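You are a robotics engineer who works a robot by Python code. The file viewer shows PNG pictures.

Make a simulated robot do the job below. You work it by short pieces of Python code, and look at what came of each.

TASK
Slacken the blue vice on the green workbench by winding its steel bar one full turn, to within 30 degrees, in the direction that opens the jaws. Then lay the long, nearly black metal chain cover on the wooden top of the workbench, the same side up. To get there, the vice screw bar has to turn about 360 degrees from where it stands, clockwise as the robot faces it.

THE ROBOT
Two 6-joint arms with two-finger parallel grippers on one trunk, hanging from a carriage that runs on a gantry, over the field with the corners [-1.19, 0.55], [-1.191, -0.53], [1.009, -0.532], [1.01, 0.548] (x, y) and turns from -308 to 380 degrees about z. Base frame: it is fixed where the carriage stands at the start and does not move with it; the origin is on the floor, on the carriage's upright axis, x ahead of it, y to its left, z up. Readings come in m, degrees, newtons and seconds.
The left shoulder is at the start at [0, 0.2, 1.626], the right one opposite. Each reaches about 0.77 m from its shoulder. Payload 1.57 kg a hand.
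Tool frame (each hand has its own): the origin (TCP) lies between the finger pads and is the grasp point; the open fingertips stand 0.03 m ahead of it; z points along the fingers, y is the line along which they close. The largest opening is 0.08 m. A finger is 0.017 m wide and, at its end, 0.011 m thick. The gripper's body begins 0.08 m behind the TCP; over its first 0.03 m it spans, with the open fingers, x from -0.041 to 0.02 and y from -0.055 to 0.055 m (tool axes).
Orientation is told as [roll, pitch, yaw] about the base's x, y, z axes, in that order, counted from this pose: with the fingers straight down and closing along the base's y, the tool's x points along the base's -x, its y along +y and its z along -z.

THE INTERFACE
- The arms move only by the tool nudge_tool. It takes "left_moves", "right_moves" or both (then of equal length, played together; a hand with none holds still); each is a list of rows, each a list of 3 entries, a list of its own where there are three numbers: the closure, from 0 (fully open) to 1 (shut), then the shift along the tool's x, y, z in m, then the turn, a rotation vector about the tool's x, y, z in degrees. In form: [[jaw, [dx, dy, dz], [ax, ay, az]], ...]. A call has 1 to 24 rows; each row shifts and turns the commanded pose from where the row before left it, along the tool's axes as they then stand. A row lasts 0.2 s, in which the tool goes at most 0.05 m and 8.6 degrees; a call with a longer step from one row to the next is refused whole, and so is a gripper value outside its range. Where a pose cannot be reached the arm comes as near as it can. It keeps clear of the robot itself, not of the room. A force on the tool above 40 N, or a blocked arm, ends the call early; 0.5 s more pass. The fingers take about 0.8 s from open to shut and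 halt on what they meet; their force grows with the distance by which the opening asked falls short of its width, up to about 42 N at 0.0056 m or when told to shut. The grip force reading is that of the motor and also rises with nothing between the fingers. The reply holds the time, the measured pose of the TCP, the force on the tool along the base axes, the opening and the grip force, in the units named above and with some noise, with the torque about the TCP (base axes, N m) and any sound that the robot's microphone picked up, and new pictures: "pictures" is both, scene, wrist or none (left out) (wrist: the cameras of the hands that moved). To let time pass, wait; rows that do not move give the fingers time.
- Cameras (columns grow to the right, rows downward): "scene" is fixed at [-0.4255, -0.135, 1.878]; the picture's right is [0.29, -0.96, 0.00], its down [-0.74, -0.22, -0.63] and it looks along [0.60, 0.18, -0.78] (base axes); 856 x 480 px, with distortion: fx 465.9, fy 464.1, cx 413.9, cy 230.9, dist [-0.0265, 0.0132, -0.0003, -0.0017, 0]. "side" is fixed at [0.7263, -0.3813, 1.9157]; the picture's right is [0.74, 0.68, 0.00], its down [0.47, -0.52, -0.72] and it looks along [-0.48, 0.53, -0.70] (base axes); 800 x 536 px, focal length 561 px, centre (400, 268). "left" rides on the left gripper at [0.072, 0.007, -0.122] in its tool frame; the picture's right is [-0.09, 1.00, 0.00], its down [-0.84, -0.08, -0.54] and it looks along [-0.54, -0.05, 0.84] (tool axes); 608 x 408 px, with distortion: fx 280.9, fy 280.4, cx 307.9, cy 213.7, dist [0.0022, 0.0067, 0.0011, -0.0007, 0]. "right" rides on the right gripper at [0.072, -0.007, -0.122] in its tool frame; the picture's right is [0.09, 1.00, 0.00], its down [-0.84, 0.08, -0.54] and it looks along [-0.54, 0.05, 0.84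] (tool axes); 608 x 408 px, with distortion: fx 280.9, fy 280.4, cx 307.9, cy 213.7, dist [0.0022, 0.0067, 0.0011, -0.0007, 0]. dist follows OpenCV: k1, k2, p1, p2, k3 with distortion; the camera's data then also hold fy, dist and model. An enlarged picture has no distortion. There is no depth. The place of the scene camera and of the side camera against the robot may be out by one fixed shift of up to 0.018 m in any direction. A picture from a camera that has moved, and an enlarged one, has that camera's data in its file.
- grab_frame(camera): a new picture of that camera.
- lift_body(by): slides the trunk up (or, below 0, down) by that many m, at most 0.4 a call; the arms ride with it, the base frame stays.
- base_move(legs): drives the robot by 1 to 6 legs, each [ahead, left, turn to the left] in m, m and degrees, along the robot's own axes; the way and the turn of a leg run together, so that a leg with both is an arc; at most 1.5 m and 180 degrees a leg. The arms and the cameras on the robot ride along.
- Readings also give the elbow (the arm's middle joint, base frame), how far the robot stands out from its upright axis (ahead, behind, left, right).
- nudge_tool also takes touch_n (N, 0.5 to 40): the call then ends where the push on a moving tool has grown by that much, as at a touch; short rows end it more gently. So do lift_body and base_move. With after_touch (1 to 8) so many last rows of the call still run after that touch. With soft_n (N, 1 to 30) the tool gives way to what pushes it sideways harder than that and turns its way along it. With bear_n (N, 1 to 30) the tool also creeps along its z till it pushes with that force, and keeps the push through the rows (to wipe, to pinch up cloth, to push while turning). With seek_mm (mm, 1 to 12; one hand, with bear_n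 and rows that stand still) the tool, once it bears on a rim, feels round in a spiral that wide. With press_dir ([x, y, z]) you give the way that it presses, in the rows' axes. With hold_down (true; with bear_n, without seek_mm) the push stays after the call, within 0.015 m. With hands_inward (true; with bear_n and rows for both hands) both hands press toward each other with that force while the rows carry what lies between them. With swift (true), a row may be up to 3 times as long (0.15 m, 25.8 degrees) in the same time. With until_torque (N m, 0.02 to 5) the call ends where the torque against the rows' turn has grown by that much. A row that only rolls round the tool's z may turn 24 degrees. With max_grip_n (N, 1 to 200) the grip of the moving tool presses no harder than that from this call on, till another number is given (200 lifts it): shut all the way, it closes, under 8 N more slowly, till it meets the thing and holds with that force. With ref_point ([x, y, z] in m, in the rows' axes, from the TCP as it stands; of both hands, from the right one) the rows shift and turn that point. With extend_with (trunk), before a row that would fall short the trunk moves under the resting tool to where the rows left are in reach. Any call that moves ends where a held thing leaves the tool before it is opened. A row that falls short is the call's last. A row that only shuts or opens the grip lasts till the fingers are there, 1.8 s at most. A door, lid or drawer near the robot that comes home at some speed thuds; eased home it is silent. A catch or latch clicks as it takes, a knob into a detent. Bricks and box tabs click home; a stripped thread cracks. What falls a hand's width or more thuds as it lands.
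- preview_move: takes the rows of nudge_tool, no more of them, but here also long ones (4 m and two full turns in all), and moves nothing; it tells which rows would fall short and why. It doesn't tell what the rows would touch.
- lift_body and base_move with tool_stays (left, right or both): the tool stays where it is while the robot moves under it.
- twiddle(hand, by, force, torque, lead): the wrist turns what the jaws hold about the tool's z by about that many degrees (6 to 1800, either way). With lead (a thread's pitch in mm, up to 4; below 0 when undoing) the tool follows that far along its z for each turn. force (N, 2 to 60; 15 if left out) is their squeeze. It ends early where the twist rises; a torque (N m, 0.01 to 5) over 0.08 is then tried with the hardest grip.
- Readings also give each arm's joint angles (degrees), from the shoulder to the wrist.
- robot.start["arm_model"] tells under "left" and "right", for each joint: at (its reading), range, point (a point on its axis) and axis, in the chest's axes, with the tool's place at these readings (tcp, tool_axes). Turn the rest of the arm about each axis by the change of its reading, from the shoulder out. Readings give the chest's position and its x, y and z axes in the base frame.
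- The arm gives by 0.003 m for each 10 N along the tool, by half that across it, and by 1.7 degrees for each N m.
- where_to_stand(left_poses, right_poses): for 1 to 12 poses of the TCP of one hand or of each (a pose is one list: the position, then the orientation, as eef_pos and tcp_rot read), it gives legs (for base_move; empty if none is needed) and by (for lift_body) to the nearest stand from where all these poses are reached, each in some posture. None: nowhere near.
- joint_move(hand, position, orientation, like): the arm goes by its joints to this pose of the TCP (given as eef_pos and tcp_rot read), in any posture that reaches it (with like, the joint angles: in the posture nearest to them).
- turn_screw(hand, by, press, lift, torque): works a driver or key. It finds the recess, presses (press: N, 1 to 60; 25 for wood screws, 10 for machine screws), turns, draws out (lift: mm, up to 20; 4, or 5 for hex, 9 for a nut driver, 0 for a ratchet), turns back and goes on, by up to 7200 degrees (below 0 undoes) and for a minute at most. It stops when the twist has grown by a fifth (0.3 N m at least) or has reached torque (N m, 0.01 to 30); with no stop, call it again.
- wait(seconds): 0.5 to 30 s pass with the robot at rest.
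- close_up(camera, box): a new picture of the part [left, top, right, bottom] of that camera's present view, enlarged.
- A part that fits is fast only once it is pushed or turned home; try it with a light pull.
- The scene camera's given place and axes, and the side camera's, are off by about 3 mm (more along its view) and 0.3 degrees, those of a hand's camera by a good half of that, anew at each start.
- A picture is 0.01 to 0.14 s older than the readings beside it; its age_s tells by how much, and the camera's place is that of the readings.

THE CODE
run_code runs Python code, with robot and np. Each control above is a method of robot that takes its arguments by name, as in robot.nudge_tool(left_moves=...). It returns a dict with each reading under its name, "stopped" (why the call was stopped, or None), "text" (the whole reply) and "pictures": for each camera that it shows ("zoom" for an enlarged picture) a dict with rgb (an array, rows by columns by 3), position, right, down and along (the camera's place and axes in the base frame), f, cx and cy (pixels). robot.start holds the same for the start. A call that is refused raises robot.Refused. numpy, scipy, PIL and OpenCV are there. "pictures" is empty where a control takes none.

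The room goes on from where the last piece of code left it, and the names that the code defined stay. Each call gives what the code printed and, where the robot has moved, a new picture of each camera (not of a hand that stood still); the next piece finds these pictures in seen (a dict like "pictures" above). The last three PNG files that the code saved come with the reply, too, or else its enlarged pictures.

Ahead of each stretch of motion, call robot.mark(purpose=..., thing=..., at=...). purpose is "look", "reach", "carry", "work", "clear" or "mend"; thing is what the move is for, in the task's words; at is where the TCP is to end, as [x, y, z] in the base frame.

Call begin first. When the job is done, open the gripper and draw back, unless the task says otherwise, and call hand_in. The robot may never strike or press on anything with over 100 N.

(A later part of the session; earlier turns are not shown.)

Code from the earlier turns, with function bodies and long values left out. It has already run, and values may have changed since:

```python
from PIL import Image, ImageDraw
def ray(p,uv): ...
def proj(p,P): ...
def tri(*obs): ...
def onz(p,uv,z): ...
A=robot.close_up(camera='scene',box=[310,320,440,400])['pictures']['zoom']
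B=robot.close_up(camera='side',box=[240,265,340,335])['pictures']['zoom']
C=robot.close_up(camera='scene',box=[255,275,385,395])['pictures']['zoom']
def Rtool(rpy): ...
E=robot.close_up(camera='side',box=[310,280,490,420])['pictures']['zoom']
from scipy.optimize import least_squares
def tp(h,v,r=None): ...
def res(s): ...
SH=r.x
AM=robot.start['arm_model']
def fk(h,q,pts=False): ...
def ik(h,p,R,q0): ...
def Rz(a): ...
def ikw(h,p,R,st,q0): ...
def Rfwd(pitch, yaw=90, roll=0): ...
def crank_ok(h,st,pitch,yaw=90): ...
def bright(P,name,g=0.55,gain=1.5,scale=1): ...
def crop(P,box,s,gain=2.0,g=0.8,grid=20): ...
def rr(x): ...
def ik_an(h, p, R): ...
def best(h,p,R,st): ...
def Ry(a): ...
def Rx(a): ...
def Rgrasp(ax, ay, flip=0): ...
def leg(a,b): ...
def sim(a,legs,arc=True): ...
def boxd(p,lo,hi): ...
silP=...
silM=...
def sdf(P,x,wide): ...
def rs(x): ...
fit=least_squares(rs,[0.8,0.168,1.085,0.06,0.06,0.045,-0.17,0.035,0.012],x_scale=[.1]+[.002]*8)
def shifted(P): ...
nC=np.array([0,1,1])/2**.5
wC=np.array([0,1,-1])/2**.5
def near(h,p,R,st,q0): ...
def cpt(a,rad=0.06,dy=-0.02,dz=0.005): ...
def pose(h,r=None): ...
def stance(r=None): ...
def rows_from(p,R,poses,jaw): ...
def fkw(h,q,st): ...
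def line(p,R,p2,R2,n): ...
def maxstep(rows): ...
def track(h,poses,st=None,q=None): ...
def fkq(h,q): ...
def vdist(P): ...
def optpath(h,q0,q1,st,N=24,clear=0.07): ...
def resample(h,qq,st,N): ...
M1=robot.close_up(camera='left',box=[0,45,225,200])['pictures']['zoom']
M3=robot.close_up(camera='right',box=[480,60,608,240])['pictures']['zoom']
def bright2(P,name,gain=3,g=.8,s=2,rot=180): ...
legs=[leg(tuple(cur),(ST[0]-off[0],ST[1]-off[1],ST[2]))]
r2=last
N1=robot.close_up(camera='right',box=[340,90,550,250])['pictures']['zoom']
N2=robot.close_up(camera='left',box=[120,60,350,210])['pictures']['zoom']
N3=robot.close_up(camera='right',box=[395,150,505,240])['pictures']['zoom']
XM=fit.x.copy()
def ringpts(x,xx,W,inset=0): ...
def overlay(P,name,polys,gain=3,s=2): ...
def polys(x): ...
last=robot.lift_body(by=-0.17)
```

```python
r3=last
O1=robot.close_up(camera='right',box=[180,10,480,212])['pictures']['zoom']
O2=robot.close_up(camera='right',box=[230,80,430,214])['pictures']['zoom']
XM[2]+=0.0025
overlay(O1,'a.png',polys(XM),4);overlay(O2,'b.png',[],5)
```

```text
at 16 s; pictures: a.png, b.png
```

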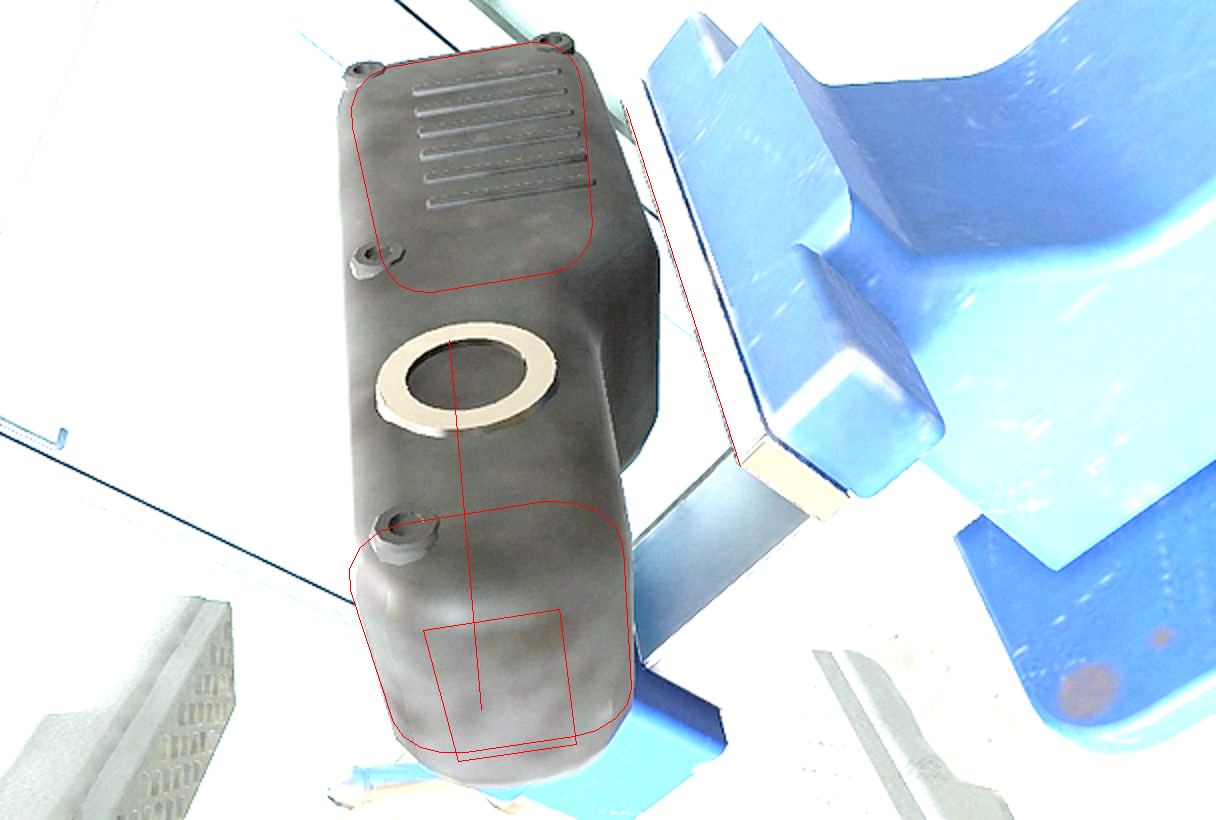

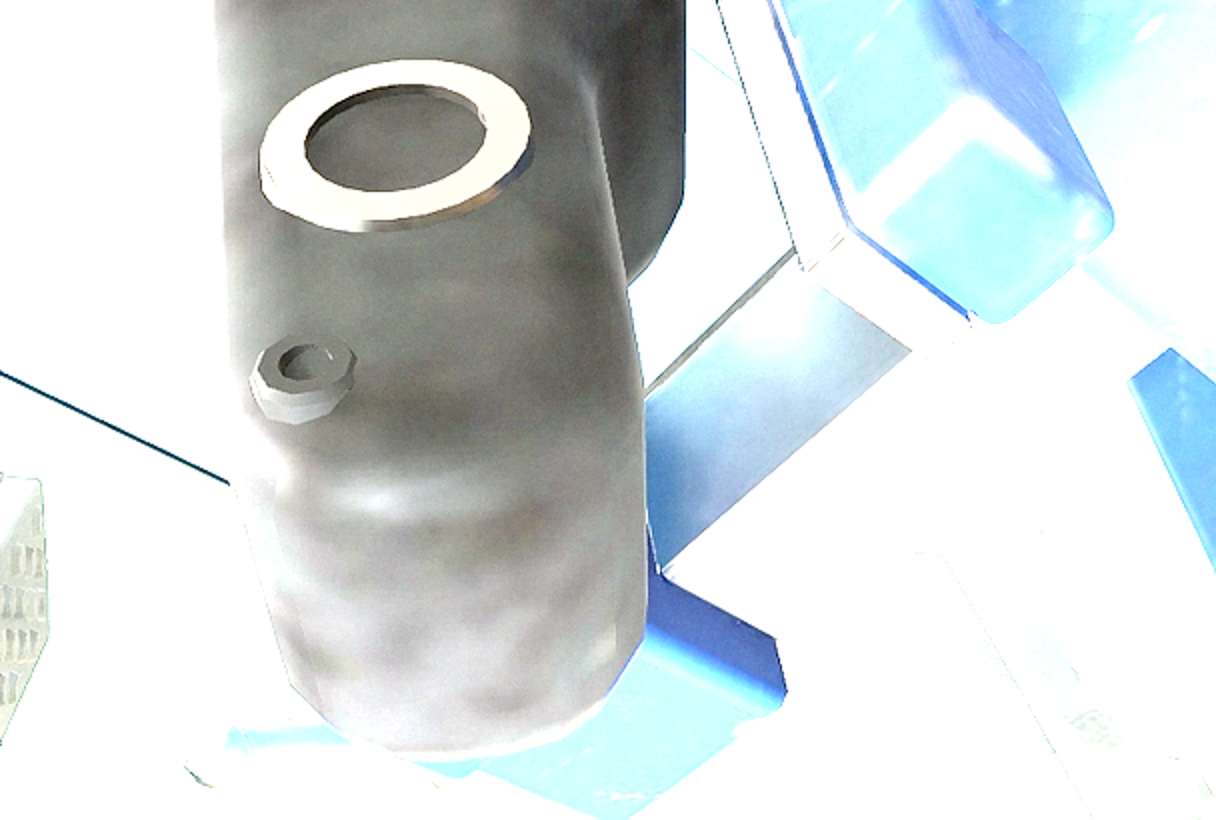

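```python
h2=lambda p:np.array(p)/2-.5
feat={'bossA':((264,111),(364,70)),'bossB':((447,85),(554,39)),'bossM':((374,351),(378,252)),'ring':((513,500),(467,372)),'r1a':((404,295),(431,204)),'r1b':((550,273),(593,181)),'r6a':((336,147),(418,90)),'r6b':((468,128),(558,71)),'plate':((762,584),(740,463)),'plate2':((524,152),(622,103))}
O1p=O1
P_=np.array(AM['left']['point']);u=P_[3]-P_[1];v=P_[5]-P_[3];O2p=O2
O1=np.degrees(np.arctan2(u[0],-u[2]))+20.58;O2=np.degrees(np.arctan2(v[0],-v[2])-np.arctan2(u[0],-u[2]))-84.52
FT={}
for k,(a,b) in feat.items():
    X,e=tri((N1,h2(a)),(O1p,h2(b)));FT[k]=X;print(k,X,e,'n',round(X@nC,4),'w',round(X@wC,4))
SH=np.array([0.0075,-0.004,-0.0055])
def rot2(p): return (608-p[0]/2-.5,410-p[1]/2-.5)
sP=[(shifted(c),p) for c,p in silP]+[(O1p,h2(p)) for p in [(348,350),(352,480),(353,595),(392,735),(440,778),(500,786),(570,775),(620,735),(636,680),(634,560),(620,472)]]+[(N1,h2(p)) for p in [(583,432),(650,590),(672,632),(679,680),(640,750)]]+[(N2,h2(p)) for p in [(220,386),(155,397),(100,440),(86,520),(150,690),(215,734),(400,718)]]
sM=[(shifted(c),p) for c,p in silM]+[(O1p,h2(p)) for p in [(338,120),(343,240),(590,62),(630,165),(657,250),(659,400),(640,450)]]+[(N1,h2(p)) for p in [(228,160),(218,258),(245,370),(490,125),(590,290),(350,90)]]+[(M1,rot2(p)) for p in [(400,92),(650,66),(172,160),(170,250),(205,355),(245,398),(300,404),(370,400)]]+[(M3,h2(p)) for p in [(870,200),(776,380),(780,440),(880,525),(1200,757)]]
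ts=np.linspace(0.1,1.5,5000)
RP=[(lambda o,d:o+np.outer(ts,d))(*ray(c,p)) for c,p in sP];RM=[(lambda o,d:o+np.outer(ts,d))(*ray(c,p)) for c,p in sM]
RP=[P[boxd(P,(-.2,.1,.97),(.06,.23,1.1))==0] for P in RP];RM=[P[boxd(P,(-.2,.1,.97),(.06,.23,1.1))==0] for P in RM]
surf=np.array([FT[k] for k in ('r1a','r1b','r6a','r6b')])
fit2=least_squares(rs,XM,x_scale=[.1]+[.002]*8);XM=fit2.x;print(XM,np.degrees(XM[0]),np.round(fit2.fun,1))
# finger profile from the left camera
pl2,Rl2=pose('left',r2)
for p in [(890,575),(875,650),(868,715),(836,738),(824,815),(1075,580),(1088,680),(1098,712),(1132,715),(1140,815)]:
    o,d=ray(N2,h2(p));o=Rl2.T@(o-pl2);d=Rl2.T@d;print((o+d*(0.0085-o[0])/d[0]))
pl2,Rl2=pose('left',r3)
for p in [(268,250),(343,250),(259,293),(351,291)]:
    o,d=ray(seen['left'],p);o=Rl2.T@(o-pl2);d=Rl2.T@d;print((o+d*(0.0085-o[0])/d[0]))
```

```text
bossA [-0.1534  0.1727  1.075 ] [0.0004, 0.0004] n 0.8823 w -0.638
bossB [-0.1537  0.2066  1.0404] [0.0002, 0.0002] n 0.8818 w -0.5896
bossM [-0.0587  0.1764  1.0745] [0.0005, 0.0005] n 0.8845 w -0.635
ring [-0.0112  0.1876  1.0638] [0.0003, 0.0003] n 0.8849 w -0.6196
r1a [-0.0754  0.1843  1.0661] [0.0004, 0.0004] n 0.8842 w -0.6235
r1b [-0.0776  0.2075  1.0403] [0.0003, 0.0003] n 0.8824 w -0.5889
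r6a [-0.1324  0.1834  1.0666] [0.0004, 0.0004] n 0.8838 w -0.6245
r6b [-0.134   0.2064  1.0414] [0.0004, 0.0004] n 0.8823 w -0.5904
plate [0.0098 0.2114 1.0237] [0.0005, 0.0005] n 0.8733 w -0.5744
plate2 [-0.1313  0.2113  1.0251] [0.0006, 0.0006] n 0.8742 w -0.5755
[ 0.8159  0.1687  1.0808  0.0623  0.0653  0.0505 -0.1659  0.0373  0.0155] 46.74647286668968 [-2.2 -2.  -2.5 -1.3 -0.3 -0.5 -1.6 -1.4 -1.1  0.   0.2  0.4  0.1 -0.3
  1.1  0.3  0.1 -0.4  0.2 -2.1 -2.8 -0.4 -1.2 -1.1 -0.8  0.3  2.4  1.9
 -0.  -0.1 -0.4  0.2  2.6  0.8  1.1 -0.1 -1.  -0.6 -1.1 -0.1  2.5  1.5
 -0.4  0.1 -2.  -0.9  0.1  0.   0.4  1.7  1.5  0.8  1.3  2.1 -0.8 -0.7
 -0.3 -0.6 -0.8 -1.  -1.1 -1.7 -1.5  0.4  1.4  2.6  0.9  1.8  3.1  3.4
 -4.3 -9.9  1.1  1.   2.6  2.3  4.5  0.9  1.8  0.7 -0.5  1.2  0.   0.1
  0.9  1.3 -1.  -1.6 -0.7 -0.  -1.5  0.3  0.7 -0.1  0.1]
[ 0.0085 -0.0094  0.0238]
[ 0.0085 -0.0098  0.0059]
[ 0.0085 -0.0095 -0.0071]
[ 0.0085 -0.012  -0.0108]
[ 0.0085 -0.0118 -0.0232]
[0.0085 0.0098 0.0184]
[ 0.0085  0.0099 -0.0039]
[ 0.0085  0.0105 -0.0099]
[ 0.0085  0.0133 -0.011 ]
[ 0.0085  0.0127 -0.0268]
[ 0.0085 -0.0129 -0.0472]
[ 0.0085  0.0126 -0.05  ]
[ 0.0085 -0.0133 -0.0662]
[ 0.0085  0.0129 -0.0677]
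at 16 s; pictures: none, as the robot has not moved
```

```python
def xnw(x,n,w): return np.array([x,0,0])+nC*n+wC*w
Rg=Rgrasp(-46,60,0)
gp=xnw(-0.009,0.857,-0.6205);pre=xnw(0.066,0.884,-0.6200)
print(gp,pre)
print('front face',tri((M1,rot2((735,741))),(shifted(A),(317,338))), tri((M1,rot2((1135,725))),(shifted(B),(440,352))))
pl,Rl=pose('left');pr,Rr=pose('right')
Rc=Rfwd(75)
PL=line(pl,Rl,cpt(183,0.055,-0.06,0.012),Rc,5);PR=line(pr,Rr,pre,Rg,5)
rowsL=rows_from(pl,Rl,PL,1.);rowsR=rows_from(pr,Rr,PR,0.25);print(maxstep(rowsL),maxstep(rowsR),track('left',PL),track('right',PR))
last=robot.nudge_tool(left_moves=rowsL,right_moves=rowsR);print(last['text'])
Q1=robot.close_up(camera='right',box=[180,50,440,225])['pictures']['zoom']
def fingerpolys(p,R,op):
    out=[]
    for s in (1,-1):
        for xx in (.0085,-.0085):
            out.append(p+np.array([[xx,s*(op/2+t),z] for t,z in [(0,-.06),(0,.03),(.011,.03),(.011,-.01),(.013,-.011),(.013,-.06)]])@R.T)
    return out
overlay(Q1,'a.png',fingerpolys(*pose('right'),last['right_gripper_width'])+polys(XM),3)
```

```text
[-0.009   0.1672  1.0448] [0.066  0.1867 1.0635]
front face (array([-0.0957,  0.0816,  0.9307]), [0.0002, 0.0002]) (array([-0.0265,  0.0859,  0.9301]), [0.0002, 0.0002])
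(np.float64(0.0077), np.float64(5.1)) (np.float64(0.004), np.float64(3.0)) [[ 24. -17.  52. -41.  46.  23.  49.]
 [ 36. -16.  54. -62.  52.  34.  50.]
 [ 42. -14.  55. -74.  58.  40.  52.]
 [ 45. -12.  55. -82.  62.  44.  53.]
 [ 46.  -9.  54. -88.  66.  47.  49.]] [[   4.   18.   69. -107.   84.  -33.   31.]
 [   3.   20.   67. -108.   85.  -36.   30.]
 [   3.   21.   65. -109.   86.  -38.   29.]
 [   2.   22.   64. -109.   86.  -41.   29.]
 [   1.   24.   62. -110.   87.  -43.   28.]]
clock: 18.0
left_eef_pos: [-0.0633, 0.0019, 0.9023]
left_tcp_rot: [-0.2, -75.0, 90.6]
left_ft_force: [0.2, 0.3, -0.2]
left_torque: [-0.01, 0.0, 0.01]
left_gripper_width: 0.0
left_gripper_force: 30.0
left_joint angles: [45.9, -8.7, 0.0, 53.1, -87.3, 66.1, 46.4]
left_elbow: [0.071, -0.2577, 1.1517]
right_eef_pos: [0.0664, 0.1869, 1.0632]
right_tcp_rot: [-64.4, 36.9, -51.5]
right_ft_force: [0.3, 0.4, 0.6]
right_torque: [-0.01, 0.01, 0.02]
right_gripper_width: 0.06
right_gripper_force: 0.2
right_joint angles: [1.2, 24.0, 0.0, 61.5, -110.0, 86.8, -43.4]
right_elbow: [0.3576, 0.0567, 1.1939]
left joints allow a turn about the tool's z of: [220.0, -120.0]
right joints allow a turn about the tool's z of: [210.0, -130.0]
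trunk travel left (down, up): [-0.455, 0.181]
robot x, y, heading: [0.2417, -0.1698, 115.5]
stands out: [0.467, 0.094, 0.349, 0.264]
chest position: [0.2391, -0.1696, 1.4552]
chest axes: [[-0.4306, 0.9026, 0.0], [-0.9026, -0.4306, 0.0], [0.0, 0.0, 1.0]]
at 18 s; pictures: scene, right, left, side, a.png
```

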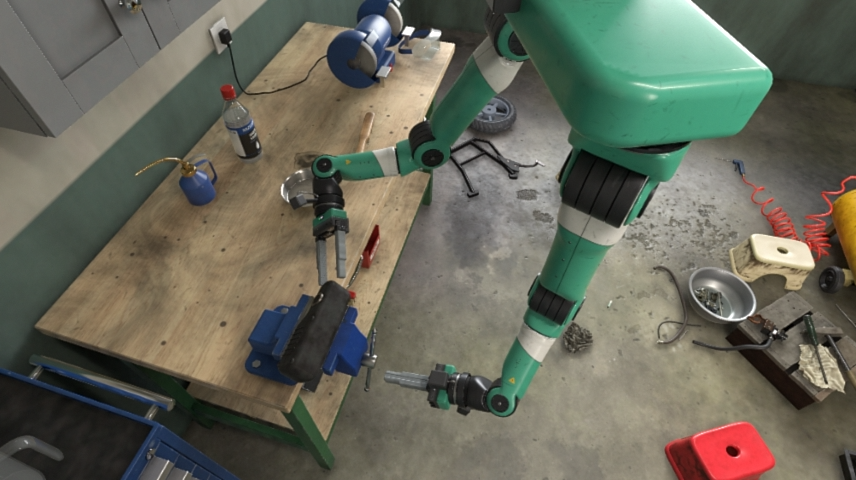

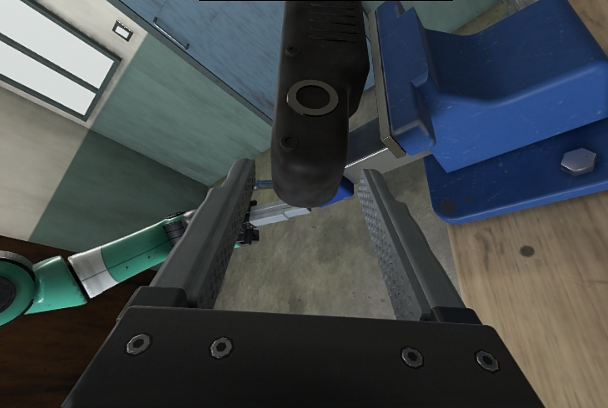

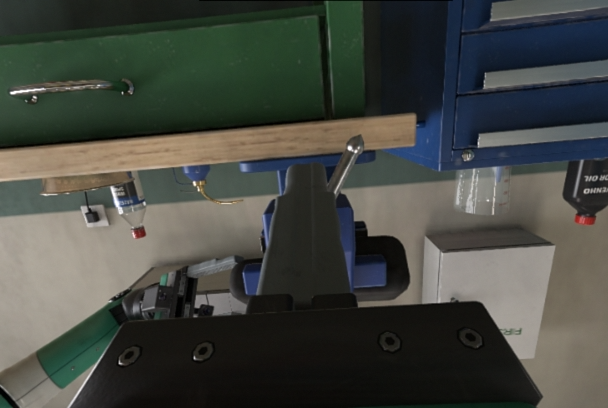

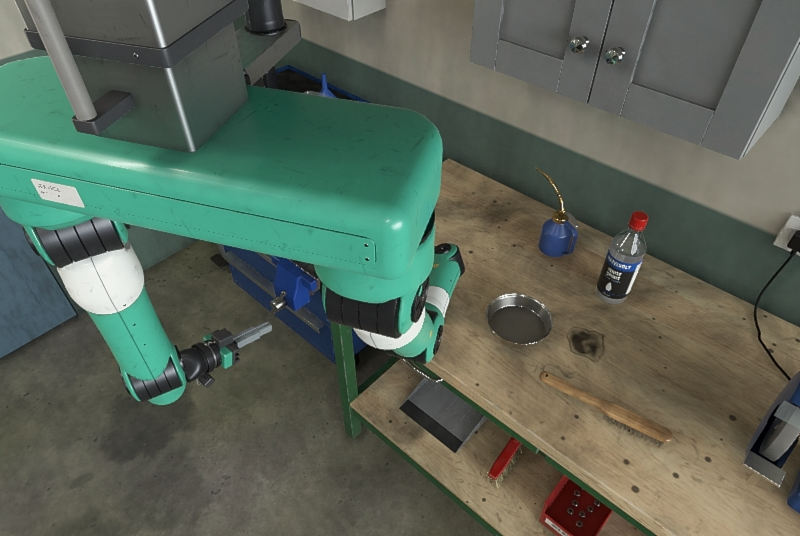

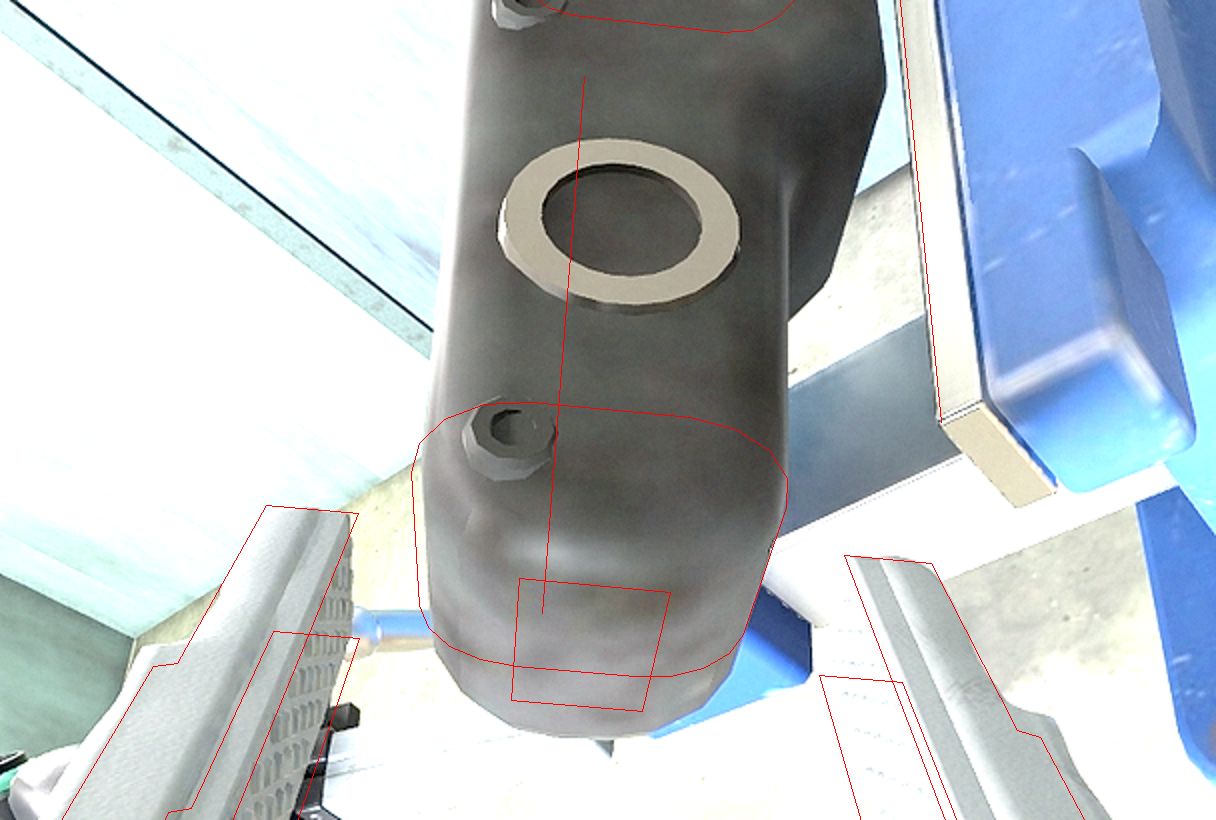

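```python
pl,Rl=PL[-1];pr,Rr=PR[-1]
RAD=0.055
PL=line(pl,Rl,cpt(183,RAD,-0.020,0.005),Rc,8);PR=line(pr,Rr,gp,Rg,8)
rowsL=rows_from(pl,Rl,PL,1.);rowsR=rows_from(pr,Rr,PR,0.3)
last=robot.nudge_tool(left_moves=rowsL,right_moves=rowsR,touch_n=5);print(last['text'])
Q2=robot.close_up(camera='right',box=[150,80,470,295])['pictures']['zoom']
overlay(Q2,'a.png',[],3)
C1=robot.close_up(camera='scene',box=[255,275,385,395])['pictures']['zoom'];bright(C1,'b.png',.9,1.3,1.4)
```

```text
clock: 21.4
left_eef_pos: [-0.064, 0.0335, 0.8991]
left_tcp_rot: [-0.2, -75.0, 90.5]
left_ft_force: [-0.1, 0.0, -0.1]
left_torque: [-0.01, -0.06, -0.01]
left_gripper_width: 0.0
left_gripper_force: 29.8
left_joint angles: [34.0, -5.5, 0.0, 48.6, -77.4, 58.2, 43.7]
left_elbow: [0.0538, -0.2538, 1.1518]
right_eef_pos: [0.0104, 0.1744, 1.0486]
right_tcp_rot: [-64.1, 37.0, -51.4]
right_ft_force: [0.4, 0.9, 1.3]
right_torque: [0.09, -0.06, -0.14]
right_gripper_width: 0.0562
right_gripper_force: 1.0
right_joint angles: [-7.0, 29.2, 0.0, 49.2, -108.5, 76.4, -47.5]
right_elbow: [0.3221, 0.0635, 1.2056]
left joints allow a turn about the tool's z of: [210.0, -120.0]
right joints allow a turn about the tool's z of: [220.0, -120.0]
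trunk travel left (down, up): [-0.455, 0.181]
robot x, y, heading: [0.2416, -0.1698, 115.5]
stands out: [0.479, 0.094, 0.336, 0.27]
chest position: [0.2391, -0.1694, 1.4552]
chest axes: [[-0.4307, 0.9025, 0.0002], [-0.9025, -0.4307, -0.0003], [-0.0002, -0.0003, 1.0]]
stopped in row 8 (right hand): the force on the tool changed by as much as was asked; the commanded pose now lies on the row's line, as far along as the tool got
at 21 s; pictures: scene, right, left, side, a.png, b.png
```

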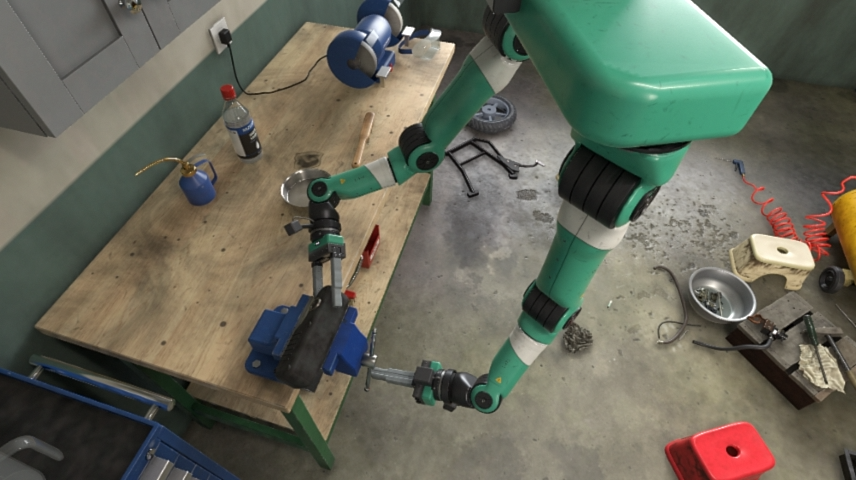

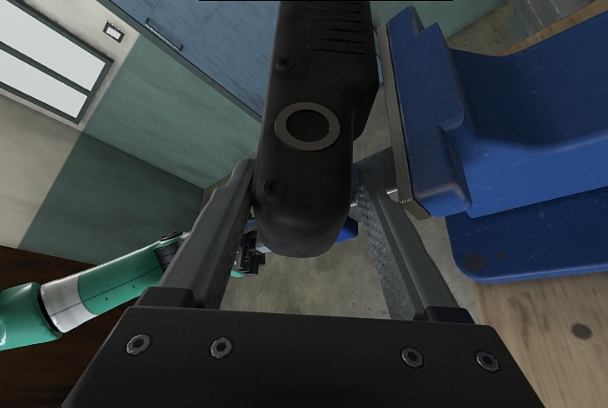

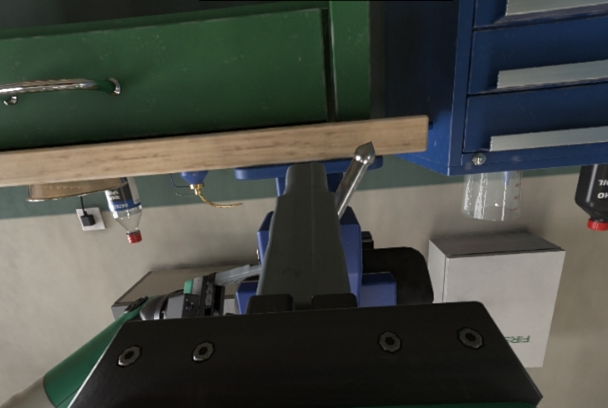

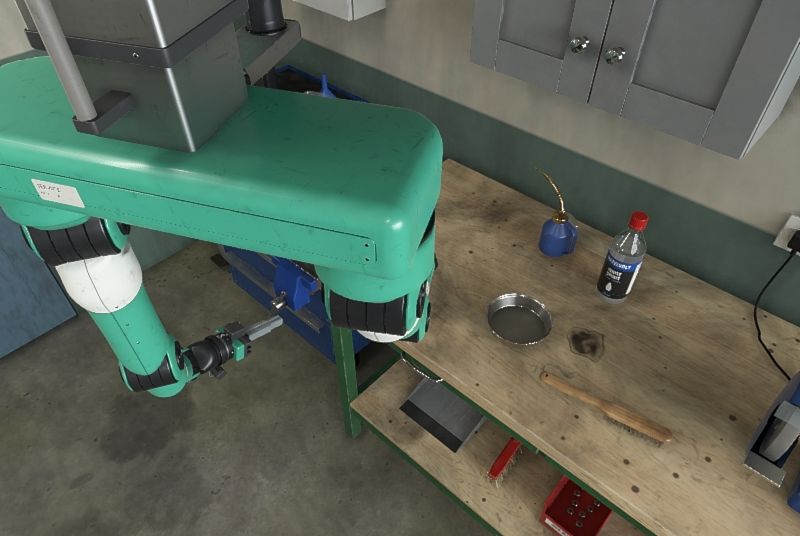

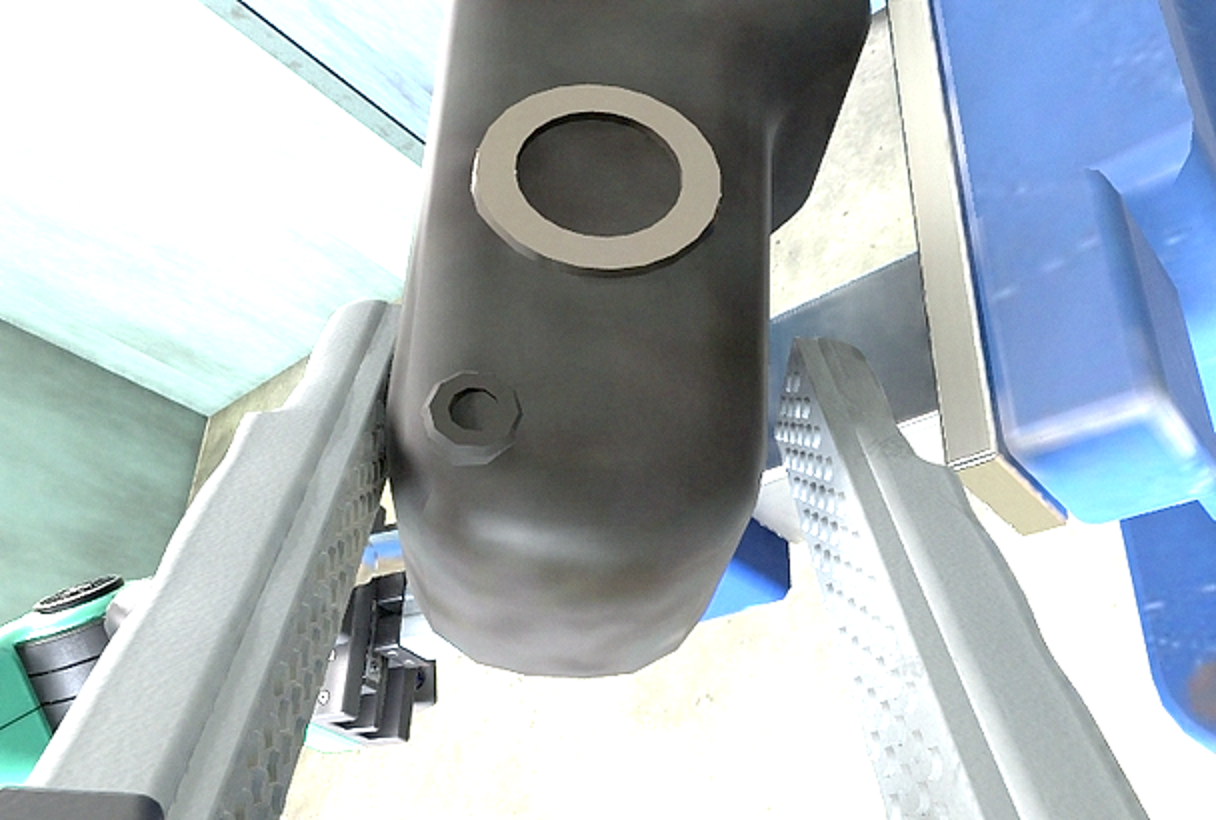

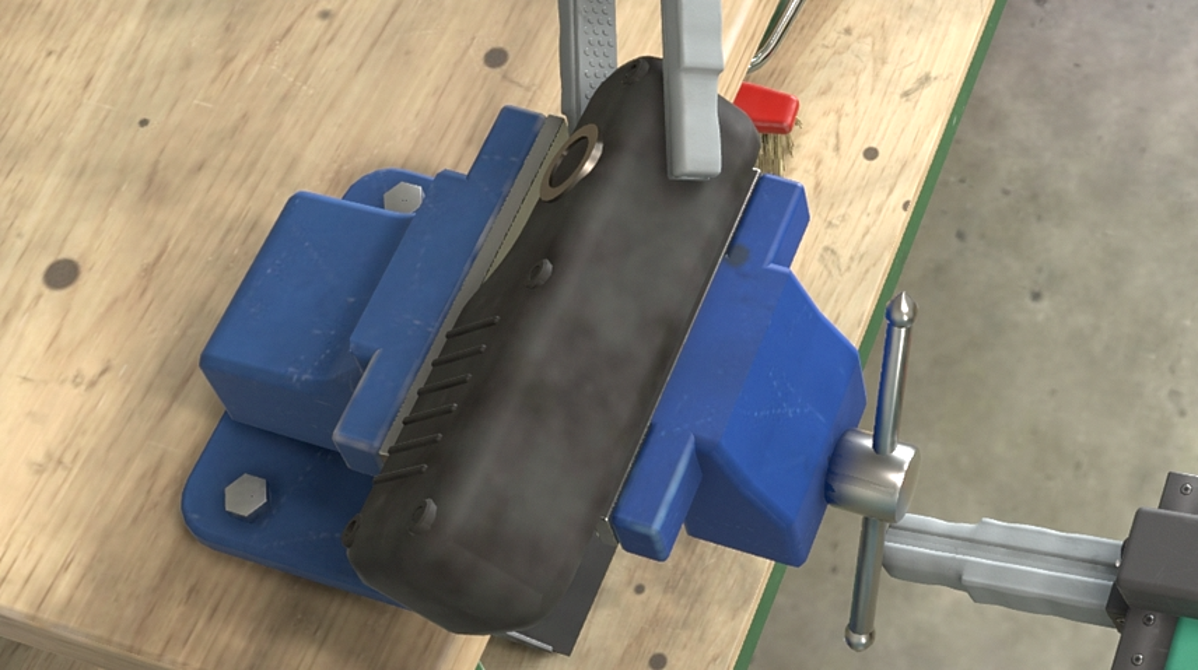

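```python
r4=last
Q3=robot.close_up(camera='right',box=[200,0,440,160])['pictures']['zoom']
c14=lambda p:np.array(p)/1.4-.5
def onplane(P,uv,nrm,c):
    o,d=ray(P,uv);return o+d*(c-o@nrm)/(d@nrm)
for nm,P,p in [('ring before',Q1,(621,218)),('ring now',Q2,(599,172)),('boss before',Q1,(514,428)),('boss now',Q2,(474,410))]:
    X=onplane(P,h2(p),nC,0.8849);print(nm,X,X@wC)
print('ring tri',tri((Q2,h2((599,172))),(shifted(C1),c14((569,163)))),tri((Q1,h2((621,218))),(shifted(C),c14((582,134)))))
for a,b in [((440,479),(420,516)),((366,499),(350,532))]:
    print(onplane(shifted(C),c14(a),nC,.8845),onplane(shifted(C1),c14(b),nC,.8845))
X,e=tri((Q2,h2((949,467))),(Q1,h2((941,421))),(O1p,h2((740,463))),(N1,h2((762,584))));print('plate',X,e,X@nC,X@wC)
# box on the back of the hand
p0,R0=pose('right',robot.start)
def rb(x): return np.r_[proj(shifted(E),p0+R0@[x[0],-x[1],x[2]])[0]-(335,343),proj(shifted(E),p0+R0@[x[0],x[1],x[2]])[0]-(376,308)]
print(least_squares(rb,[-.06,.017,-.1]).x)
T1=robot.close_up(camera='scene',box=[380,340,520,425])['pictures']['zoom']
T2=robot.close_up(camera='side',box=[165,300,295,390])['pictures']['zoom']
```

```text
ring before [-0.0097  0.1873  1.0641] -0.6199814924997945
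ring now [-0.0227  0.1866  1.0649] -0.6210515539914641
boss before [0.0278 0.1793 1.0722] -0.6313970096330067
boss now [0.0146 0.1777 1.0737] -0.6335681110397521
ring tri (array([-0.0259,  0.1843,  1.0625]), [0.0001, 0.0001]) (array([-0.0132,  0.1851,  1.0619]), [0.0002, 0.0002])
[-0.1542  0.1677  1.0832] [-0.167   0.1687  1.0822]
[-0.1564  0.2012  1.0496] [-0.1683  0.2009  1.05  ]
plate [0.0107 0.2113 1.0243] [0.0004, 0.0004, 0.0002, 0.0009] 0.8737157797332705 -0.5749004370690988
[-0.0431  0.0138 -0.0843]
at 21 s; pictures: 046_zoom.png, 047_zoom.png, 048_zoom.png
```

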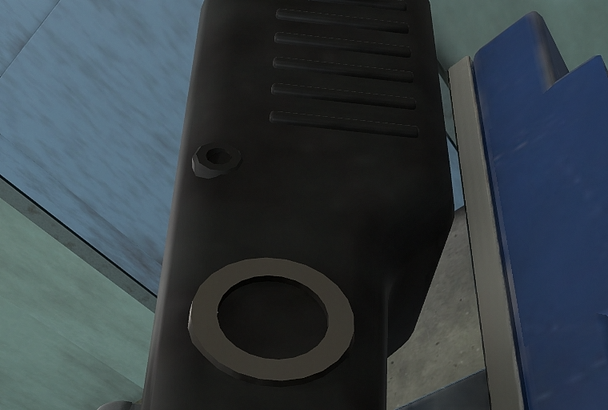

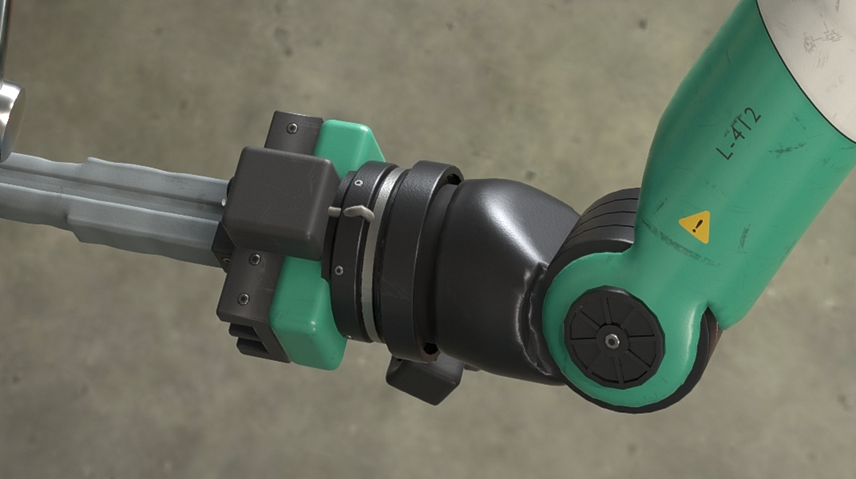

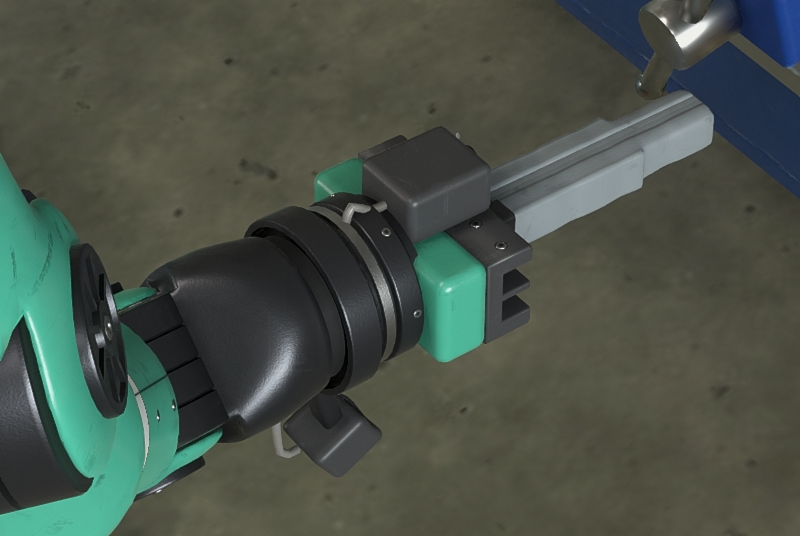

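```python
pl,Rl=pose('left');Rl=Rc
tgt=cpt(183,RAD,-0.020,0.005)
PL=line(pl,Rl,tgt,Rc,3)+[(tgt,Rc)]*2
rowsL=rows_from(pl,Rl,PL,1.);rowsR=[[1.,[0,0,0],[0,0,0]]]*5
last=robot.nudge_tool(left_moves=rowsL,right_moves=rowsR);print(last['text'])
r5=last
Q4=robot.close_up(camera='right',box=[150,80,470,295])['pictures']['zoom']
overlay(Q4,'a.png',[],3)
C2=robot.close_up(camera='scene',box=[255,275,385,395])['pictures']['zoom'];bright(C2,'b.png',.9,1.3,1.4)
A0=robot.close_up(camera='scene',box=[310,300,390,380])['pictures']['zoom']
```

```text
clock: 22.7
left_eef_pos: [-0.0645, 0.0434, 0.894]
left_tcp_rot: [-0.2, -75.0, 90.5]
left_ft_force: [-0.3, -0.6, 0.2]
left_mean force: [-0.2, -0.13, -0.12]
left_torque: [0.0, 0.02, 0.0]
left_gripper_width: 0.0
left_gripper_force: 30.2
left_joint angles: [30.8, -2.8, 0.0, 43.5, -73.2, 56.7, 40.3]
left_elbow: [0.044, -0.2462, 1.1513]
right_eef_pos: [0.0103, 0.174, 1.0489]
right_tcp_rot: [-63.9, 36.8, -51.5]
right_ft_force: [-0.6, 1.7, 0.6]
right_mean force: [-0.19, 1.69, -0.19]
right_torque: [-0.06, -0.14, -0.11]
right_gripper_width: 0.0553
right_gripper_force: 38.1
right_joint angles: [-7.1, 28.8, 0.0, 50.1, -108.8, 76.4, -46.7]
right_elbow: [0.3244, 0.063, 1.202]
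left joints allow a turn about the tool's z of: [210.0, -130.0]
right joints allow a turn about the tool's z of: [220.0, -120.0]
trunk travel left (down, up): [-0.455, 0.181]
robot x, y, heading: [0.2417, -0.1698, 115.5]
stands out: [0.479, 0.094, 0.333, 0.27]
chest position: [0.239, -0.1694, 1.4552]
chest axes: [[-0.4306, 0.9026, 0.0003], [-0.9026, -0.4306, -0.0001], [0.0001, -0.0003, 1.0]]
at 23 s; pictures: scene, left, side, a.png, b.png
```

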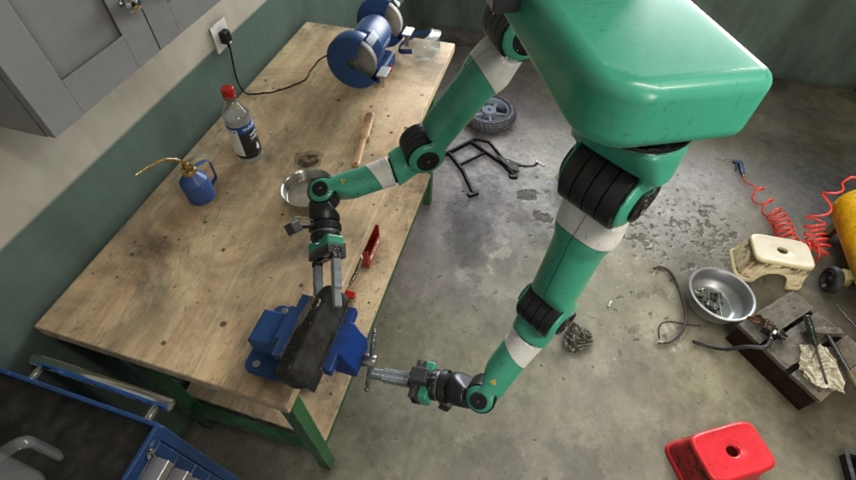

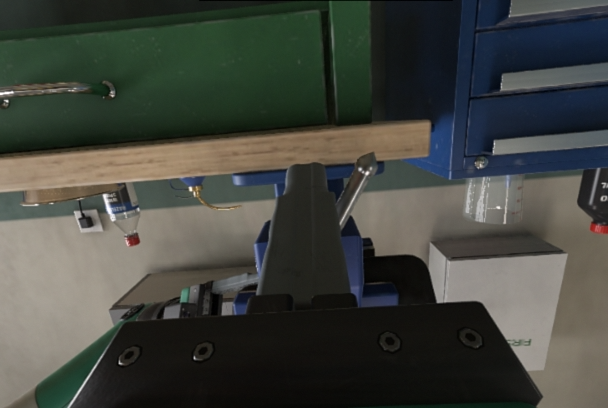

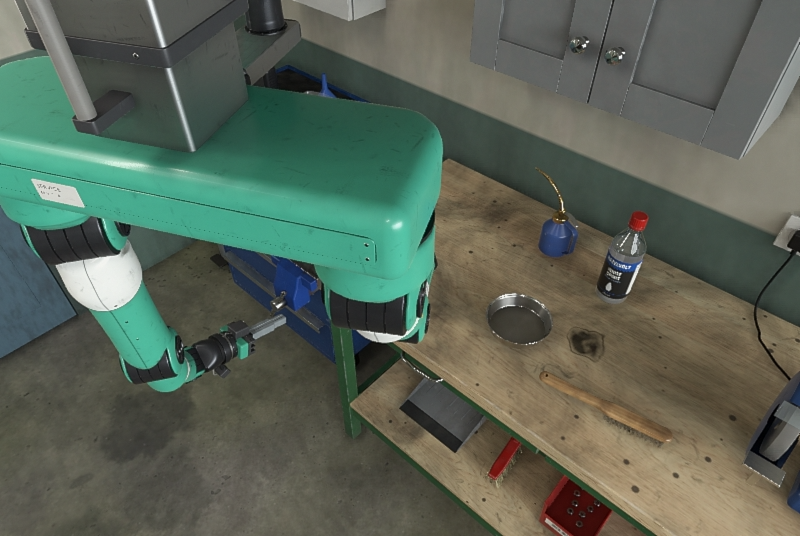

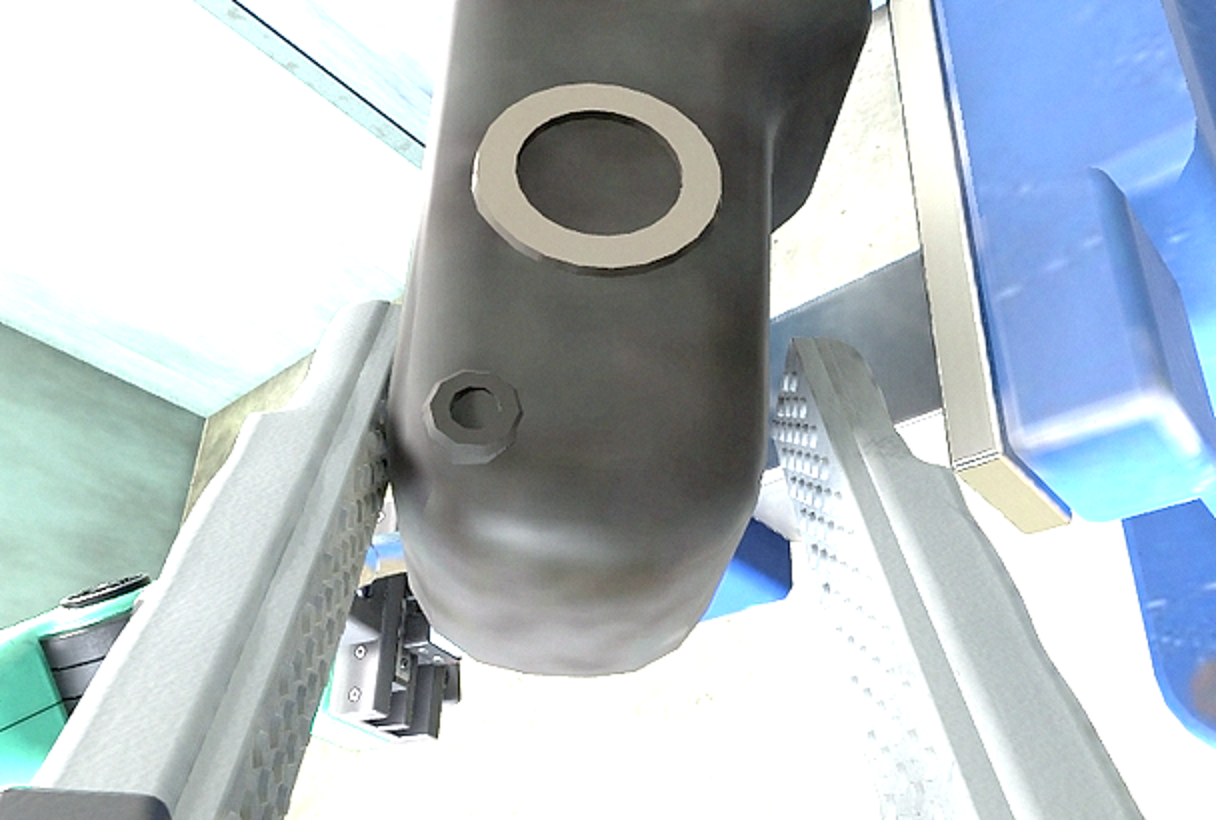

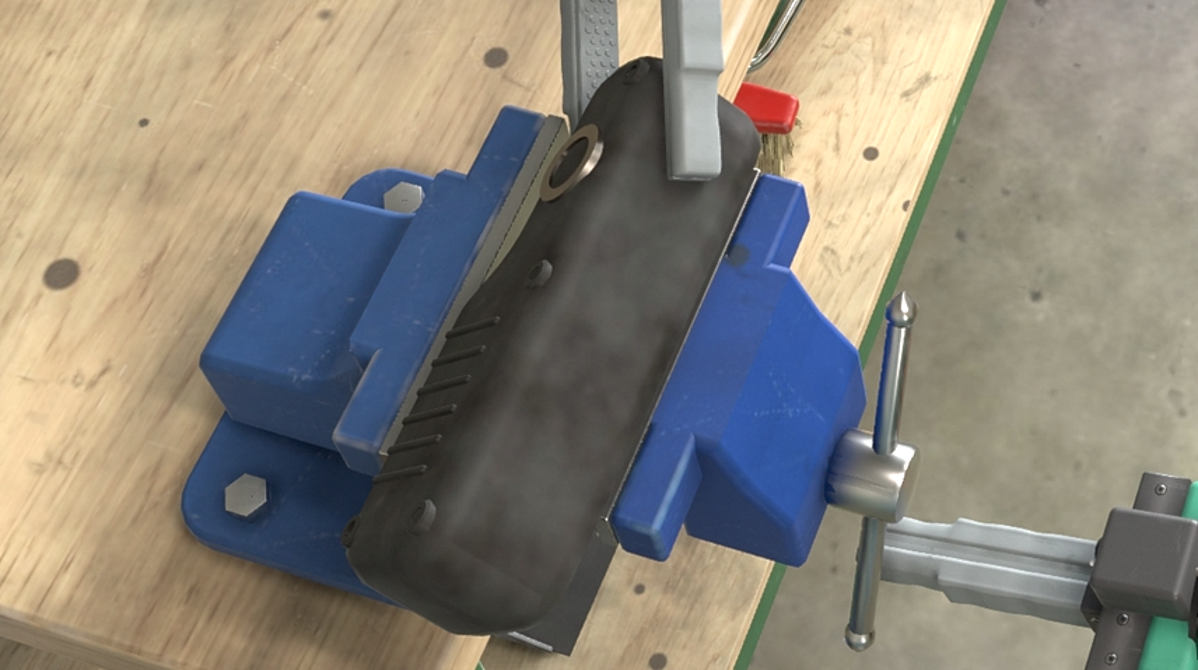

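```python
pl,_=pose('left')
robot.mark(purpose='work',thing='steel bar of the vice',at=cpt(553,RAD).tolist())
angs=[190,196,203,212,223,235,247,259,271,283]
PL=[(cpt(a,RAD,-0.0205-0.004*(a-193)/360),Rc) for a in angs]
rowsL=rows_from(pl,Rc,PL,1.)
last=robot.nudge_tool(left_moves=rowsL);print(last['text']);print(PL[-1][0])
A1=robot.close_up(camera='scene',box=[310,300,390,380])['pictures']['zoom']
C3=robot.close_up(camera='scene',box=[255,275,385,395])['pictures']['zoom'];bright(C3,'b.png',.9,1.3,1.4)
W=Image.new('RGB',(856,960));W.paste(Image.fromarray(A0['rgb']),(0,0));W.paste(Image.fromarray(A1['rgb']),(0,480));W.save('a.png')
```

```text
clock: 25.2
left_eef_pos: [-0.1148, 0.0396, 0.9628]
left_tcp_rot: [-0.2, -74.8, 90.4]
left_ft_force: [0.4, -1.0, -2.0]
left_torque: [-0.05, 0.04, 0.0]
left_gripper_width: 0.0
left_gripper_force: 30.7
left_joint angles: [40.3, -8.1, 0.0, 73.2, -94.7, 61.8, 69.6]
left_elbow: [0.0679, -0.2617, 1.1528]
right_eef_pos: [0.0091, 0.1725, 1.0487]
right_tcp_rot: [-63.8, 36.9, -51.5]
right_ft_force: [1.1, 0.7, 1.3]
right_torque: [0.02, -0.12, -0.18]
right_gripper_width: 0.0552
right_gripper_force: 37.9
right_joint angles: [-7.1, 28.7, 0.0, 50.2, -108.8, 76.3, -46.6]
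right_elbow: [0.3244, 0.063, 1.202]
left joints allow a turn about the tool's z of: [240.0, -100.0]
trunk travel left (down, up): [-0.455, 0.181]
robot x, y, heading: [0.2417, -0.1698, 115.5]
stands out: [0.478, 0.094, 0.374, 0.27]
chest position: [0.2393, -0.1697, 1.4552]
chest axes: [[-0.4306, 0.9026, -0.0003], [-0.9026, -0.4306, -0.0002], [-0.0003, 0.0002, 1.0]]
[-0.1143  0.0413  0.9634]
at 25 s; pictures: scene, left, side, b.png, a.png
```

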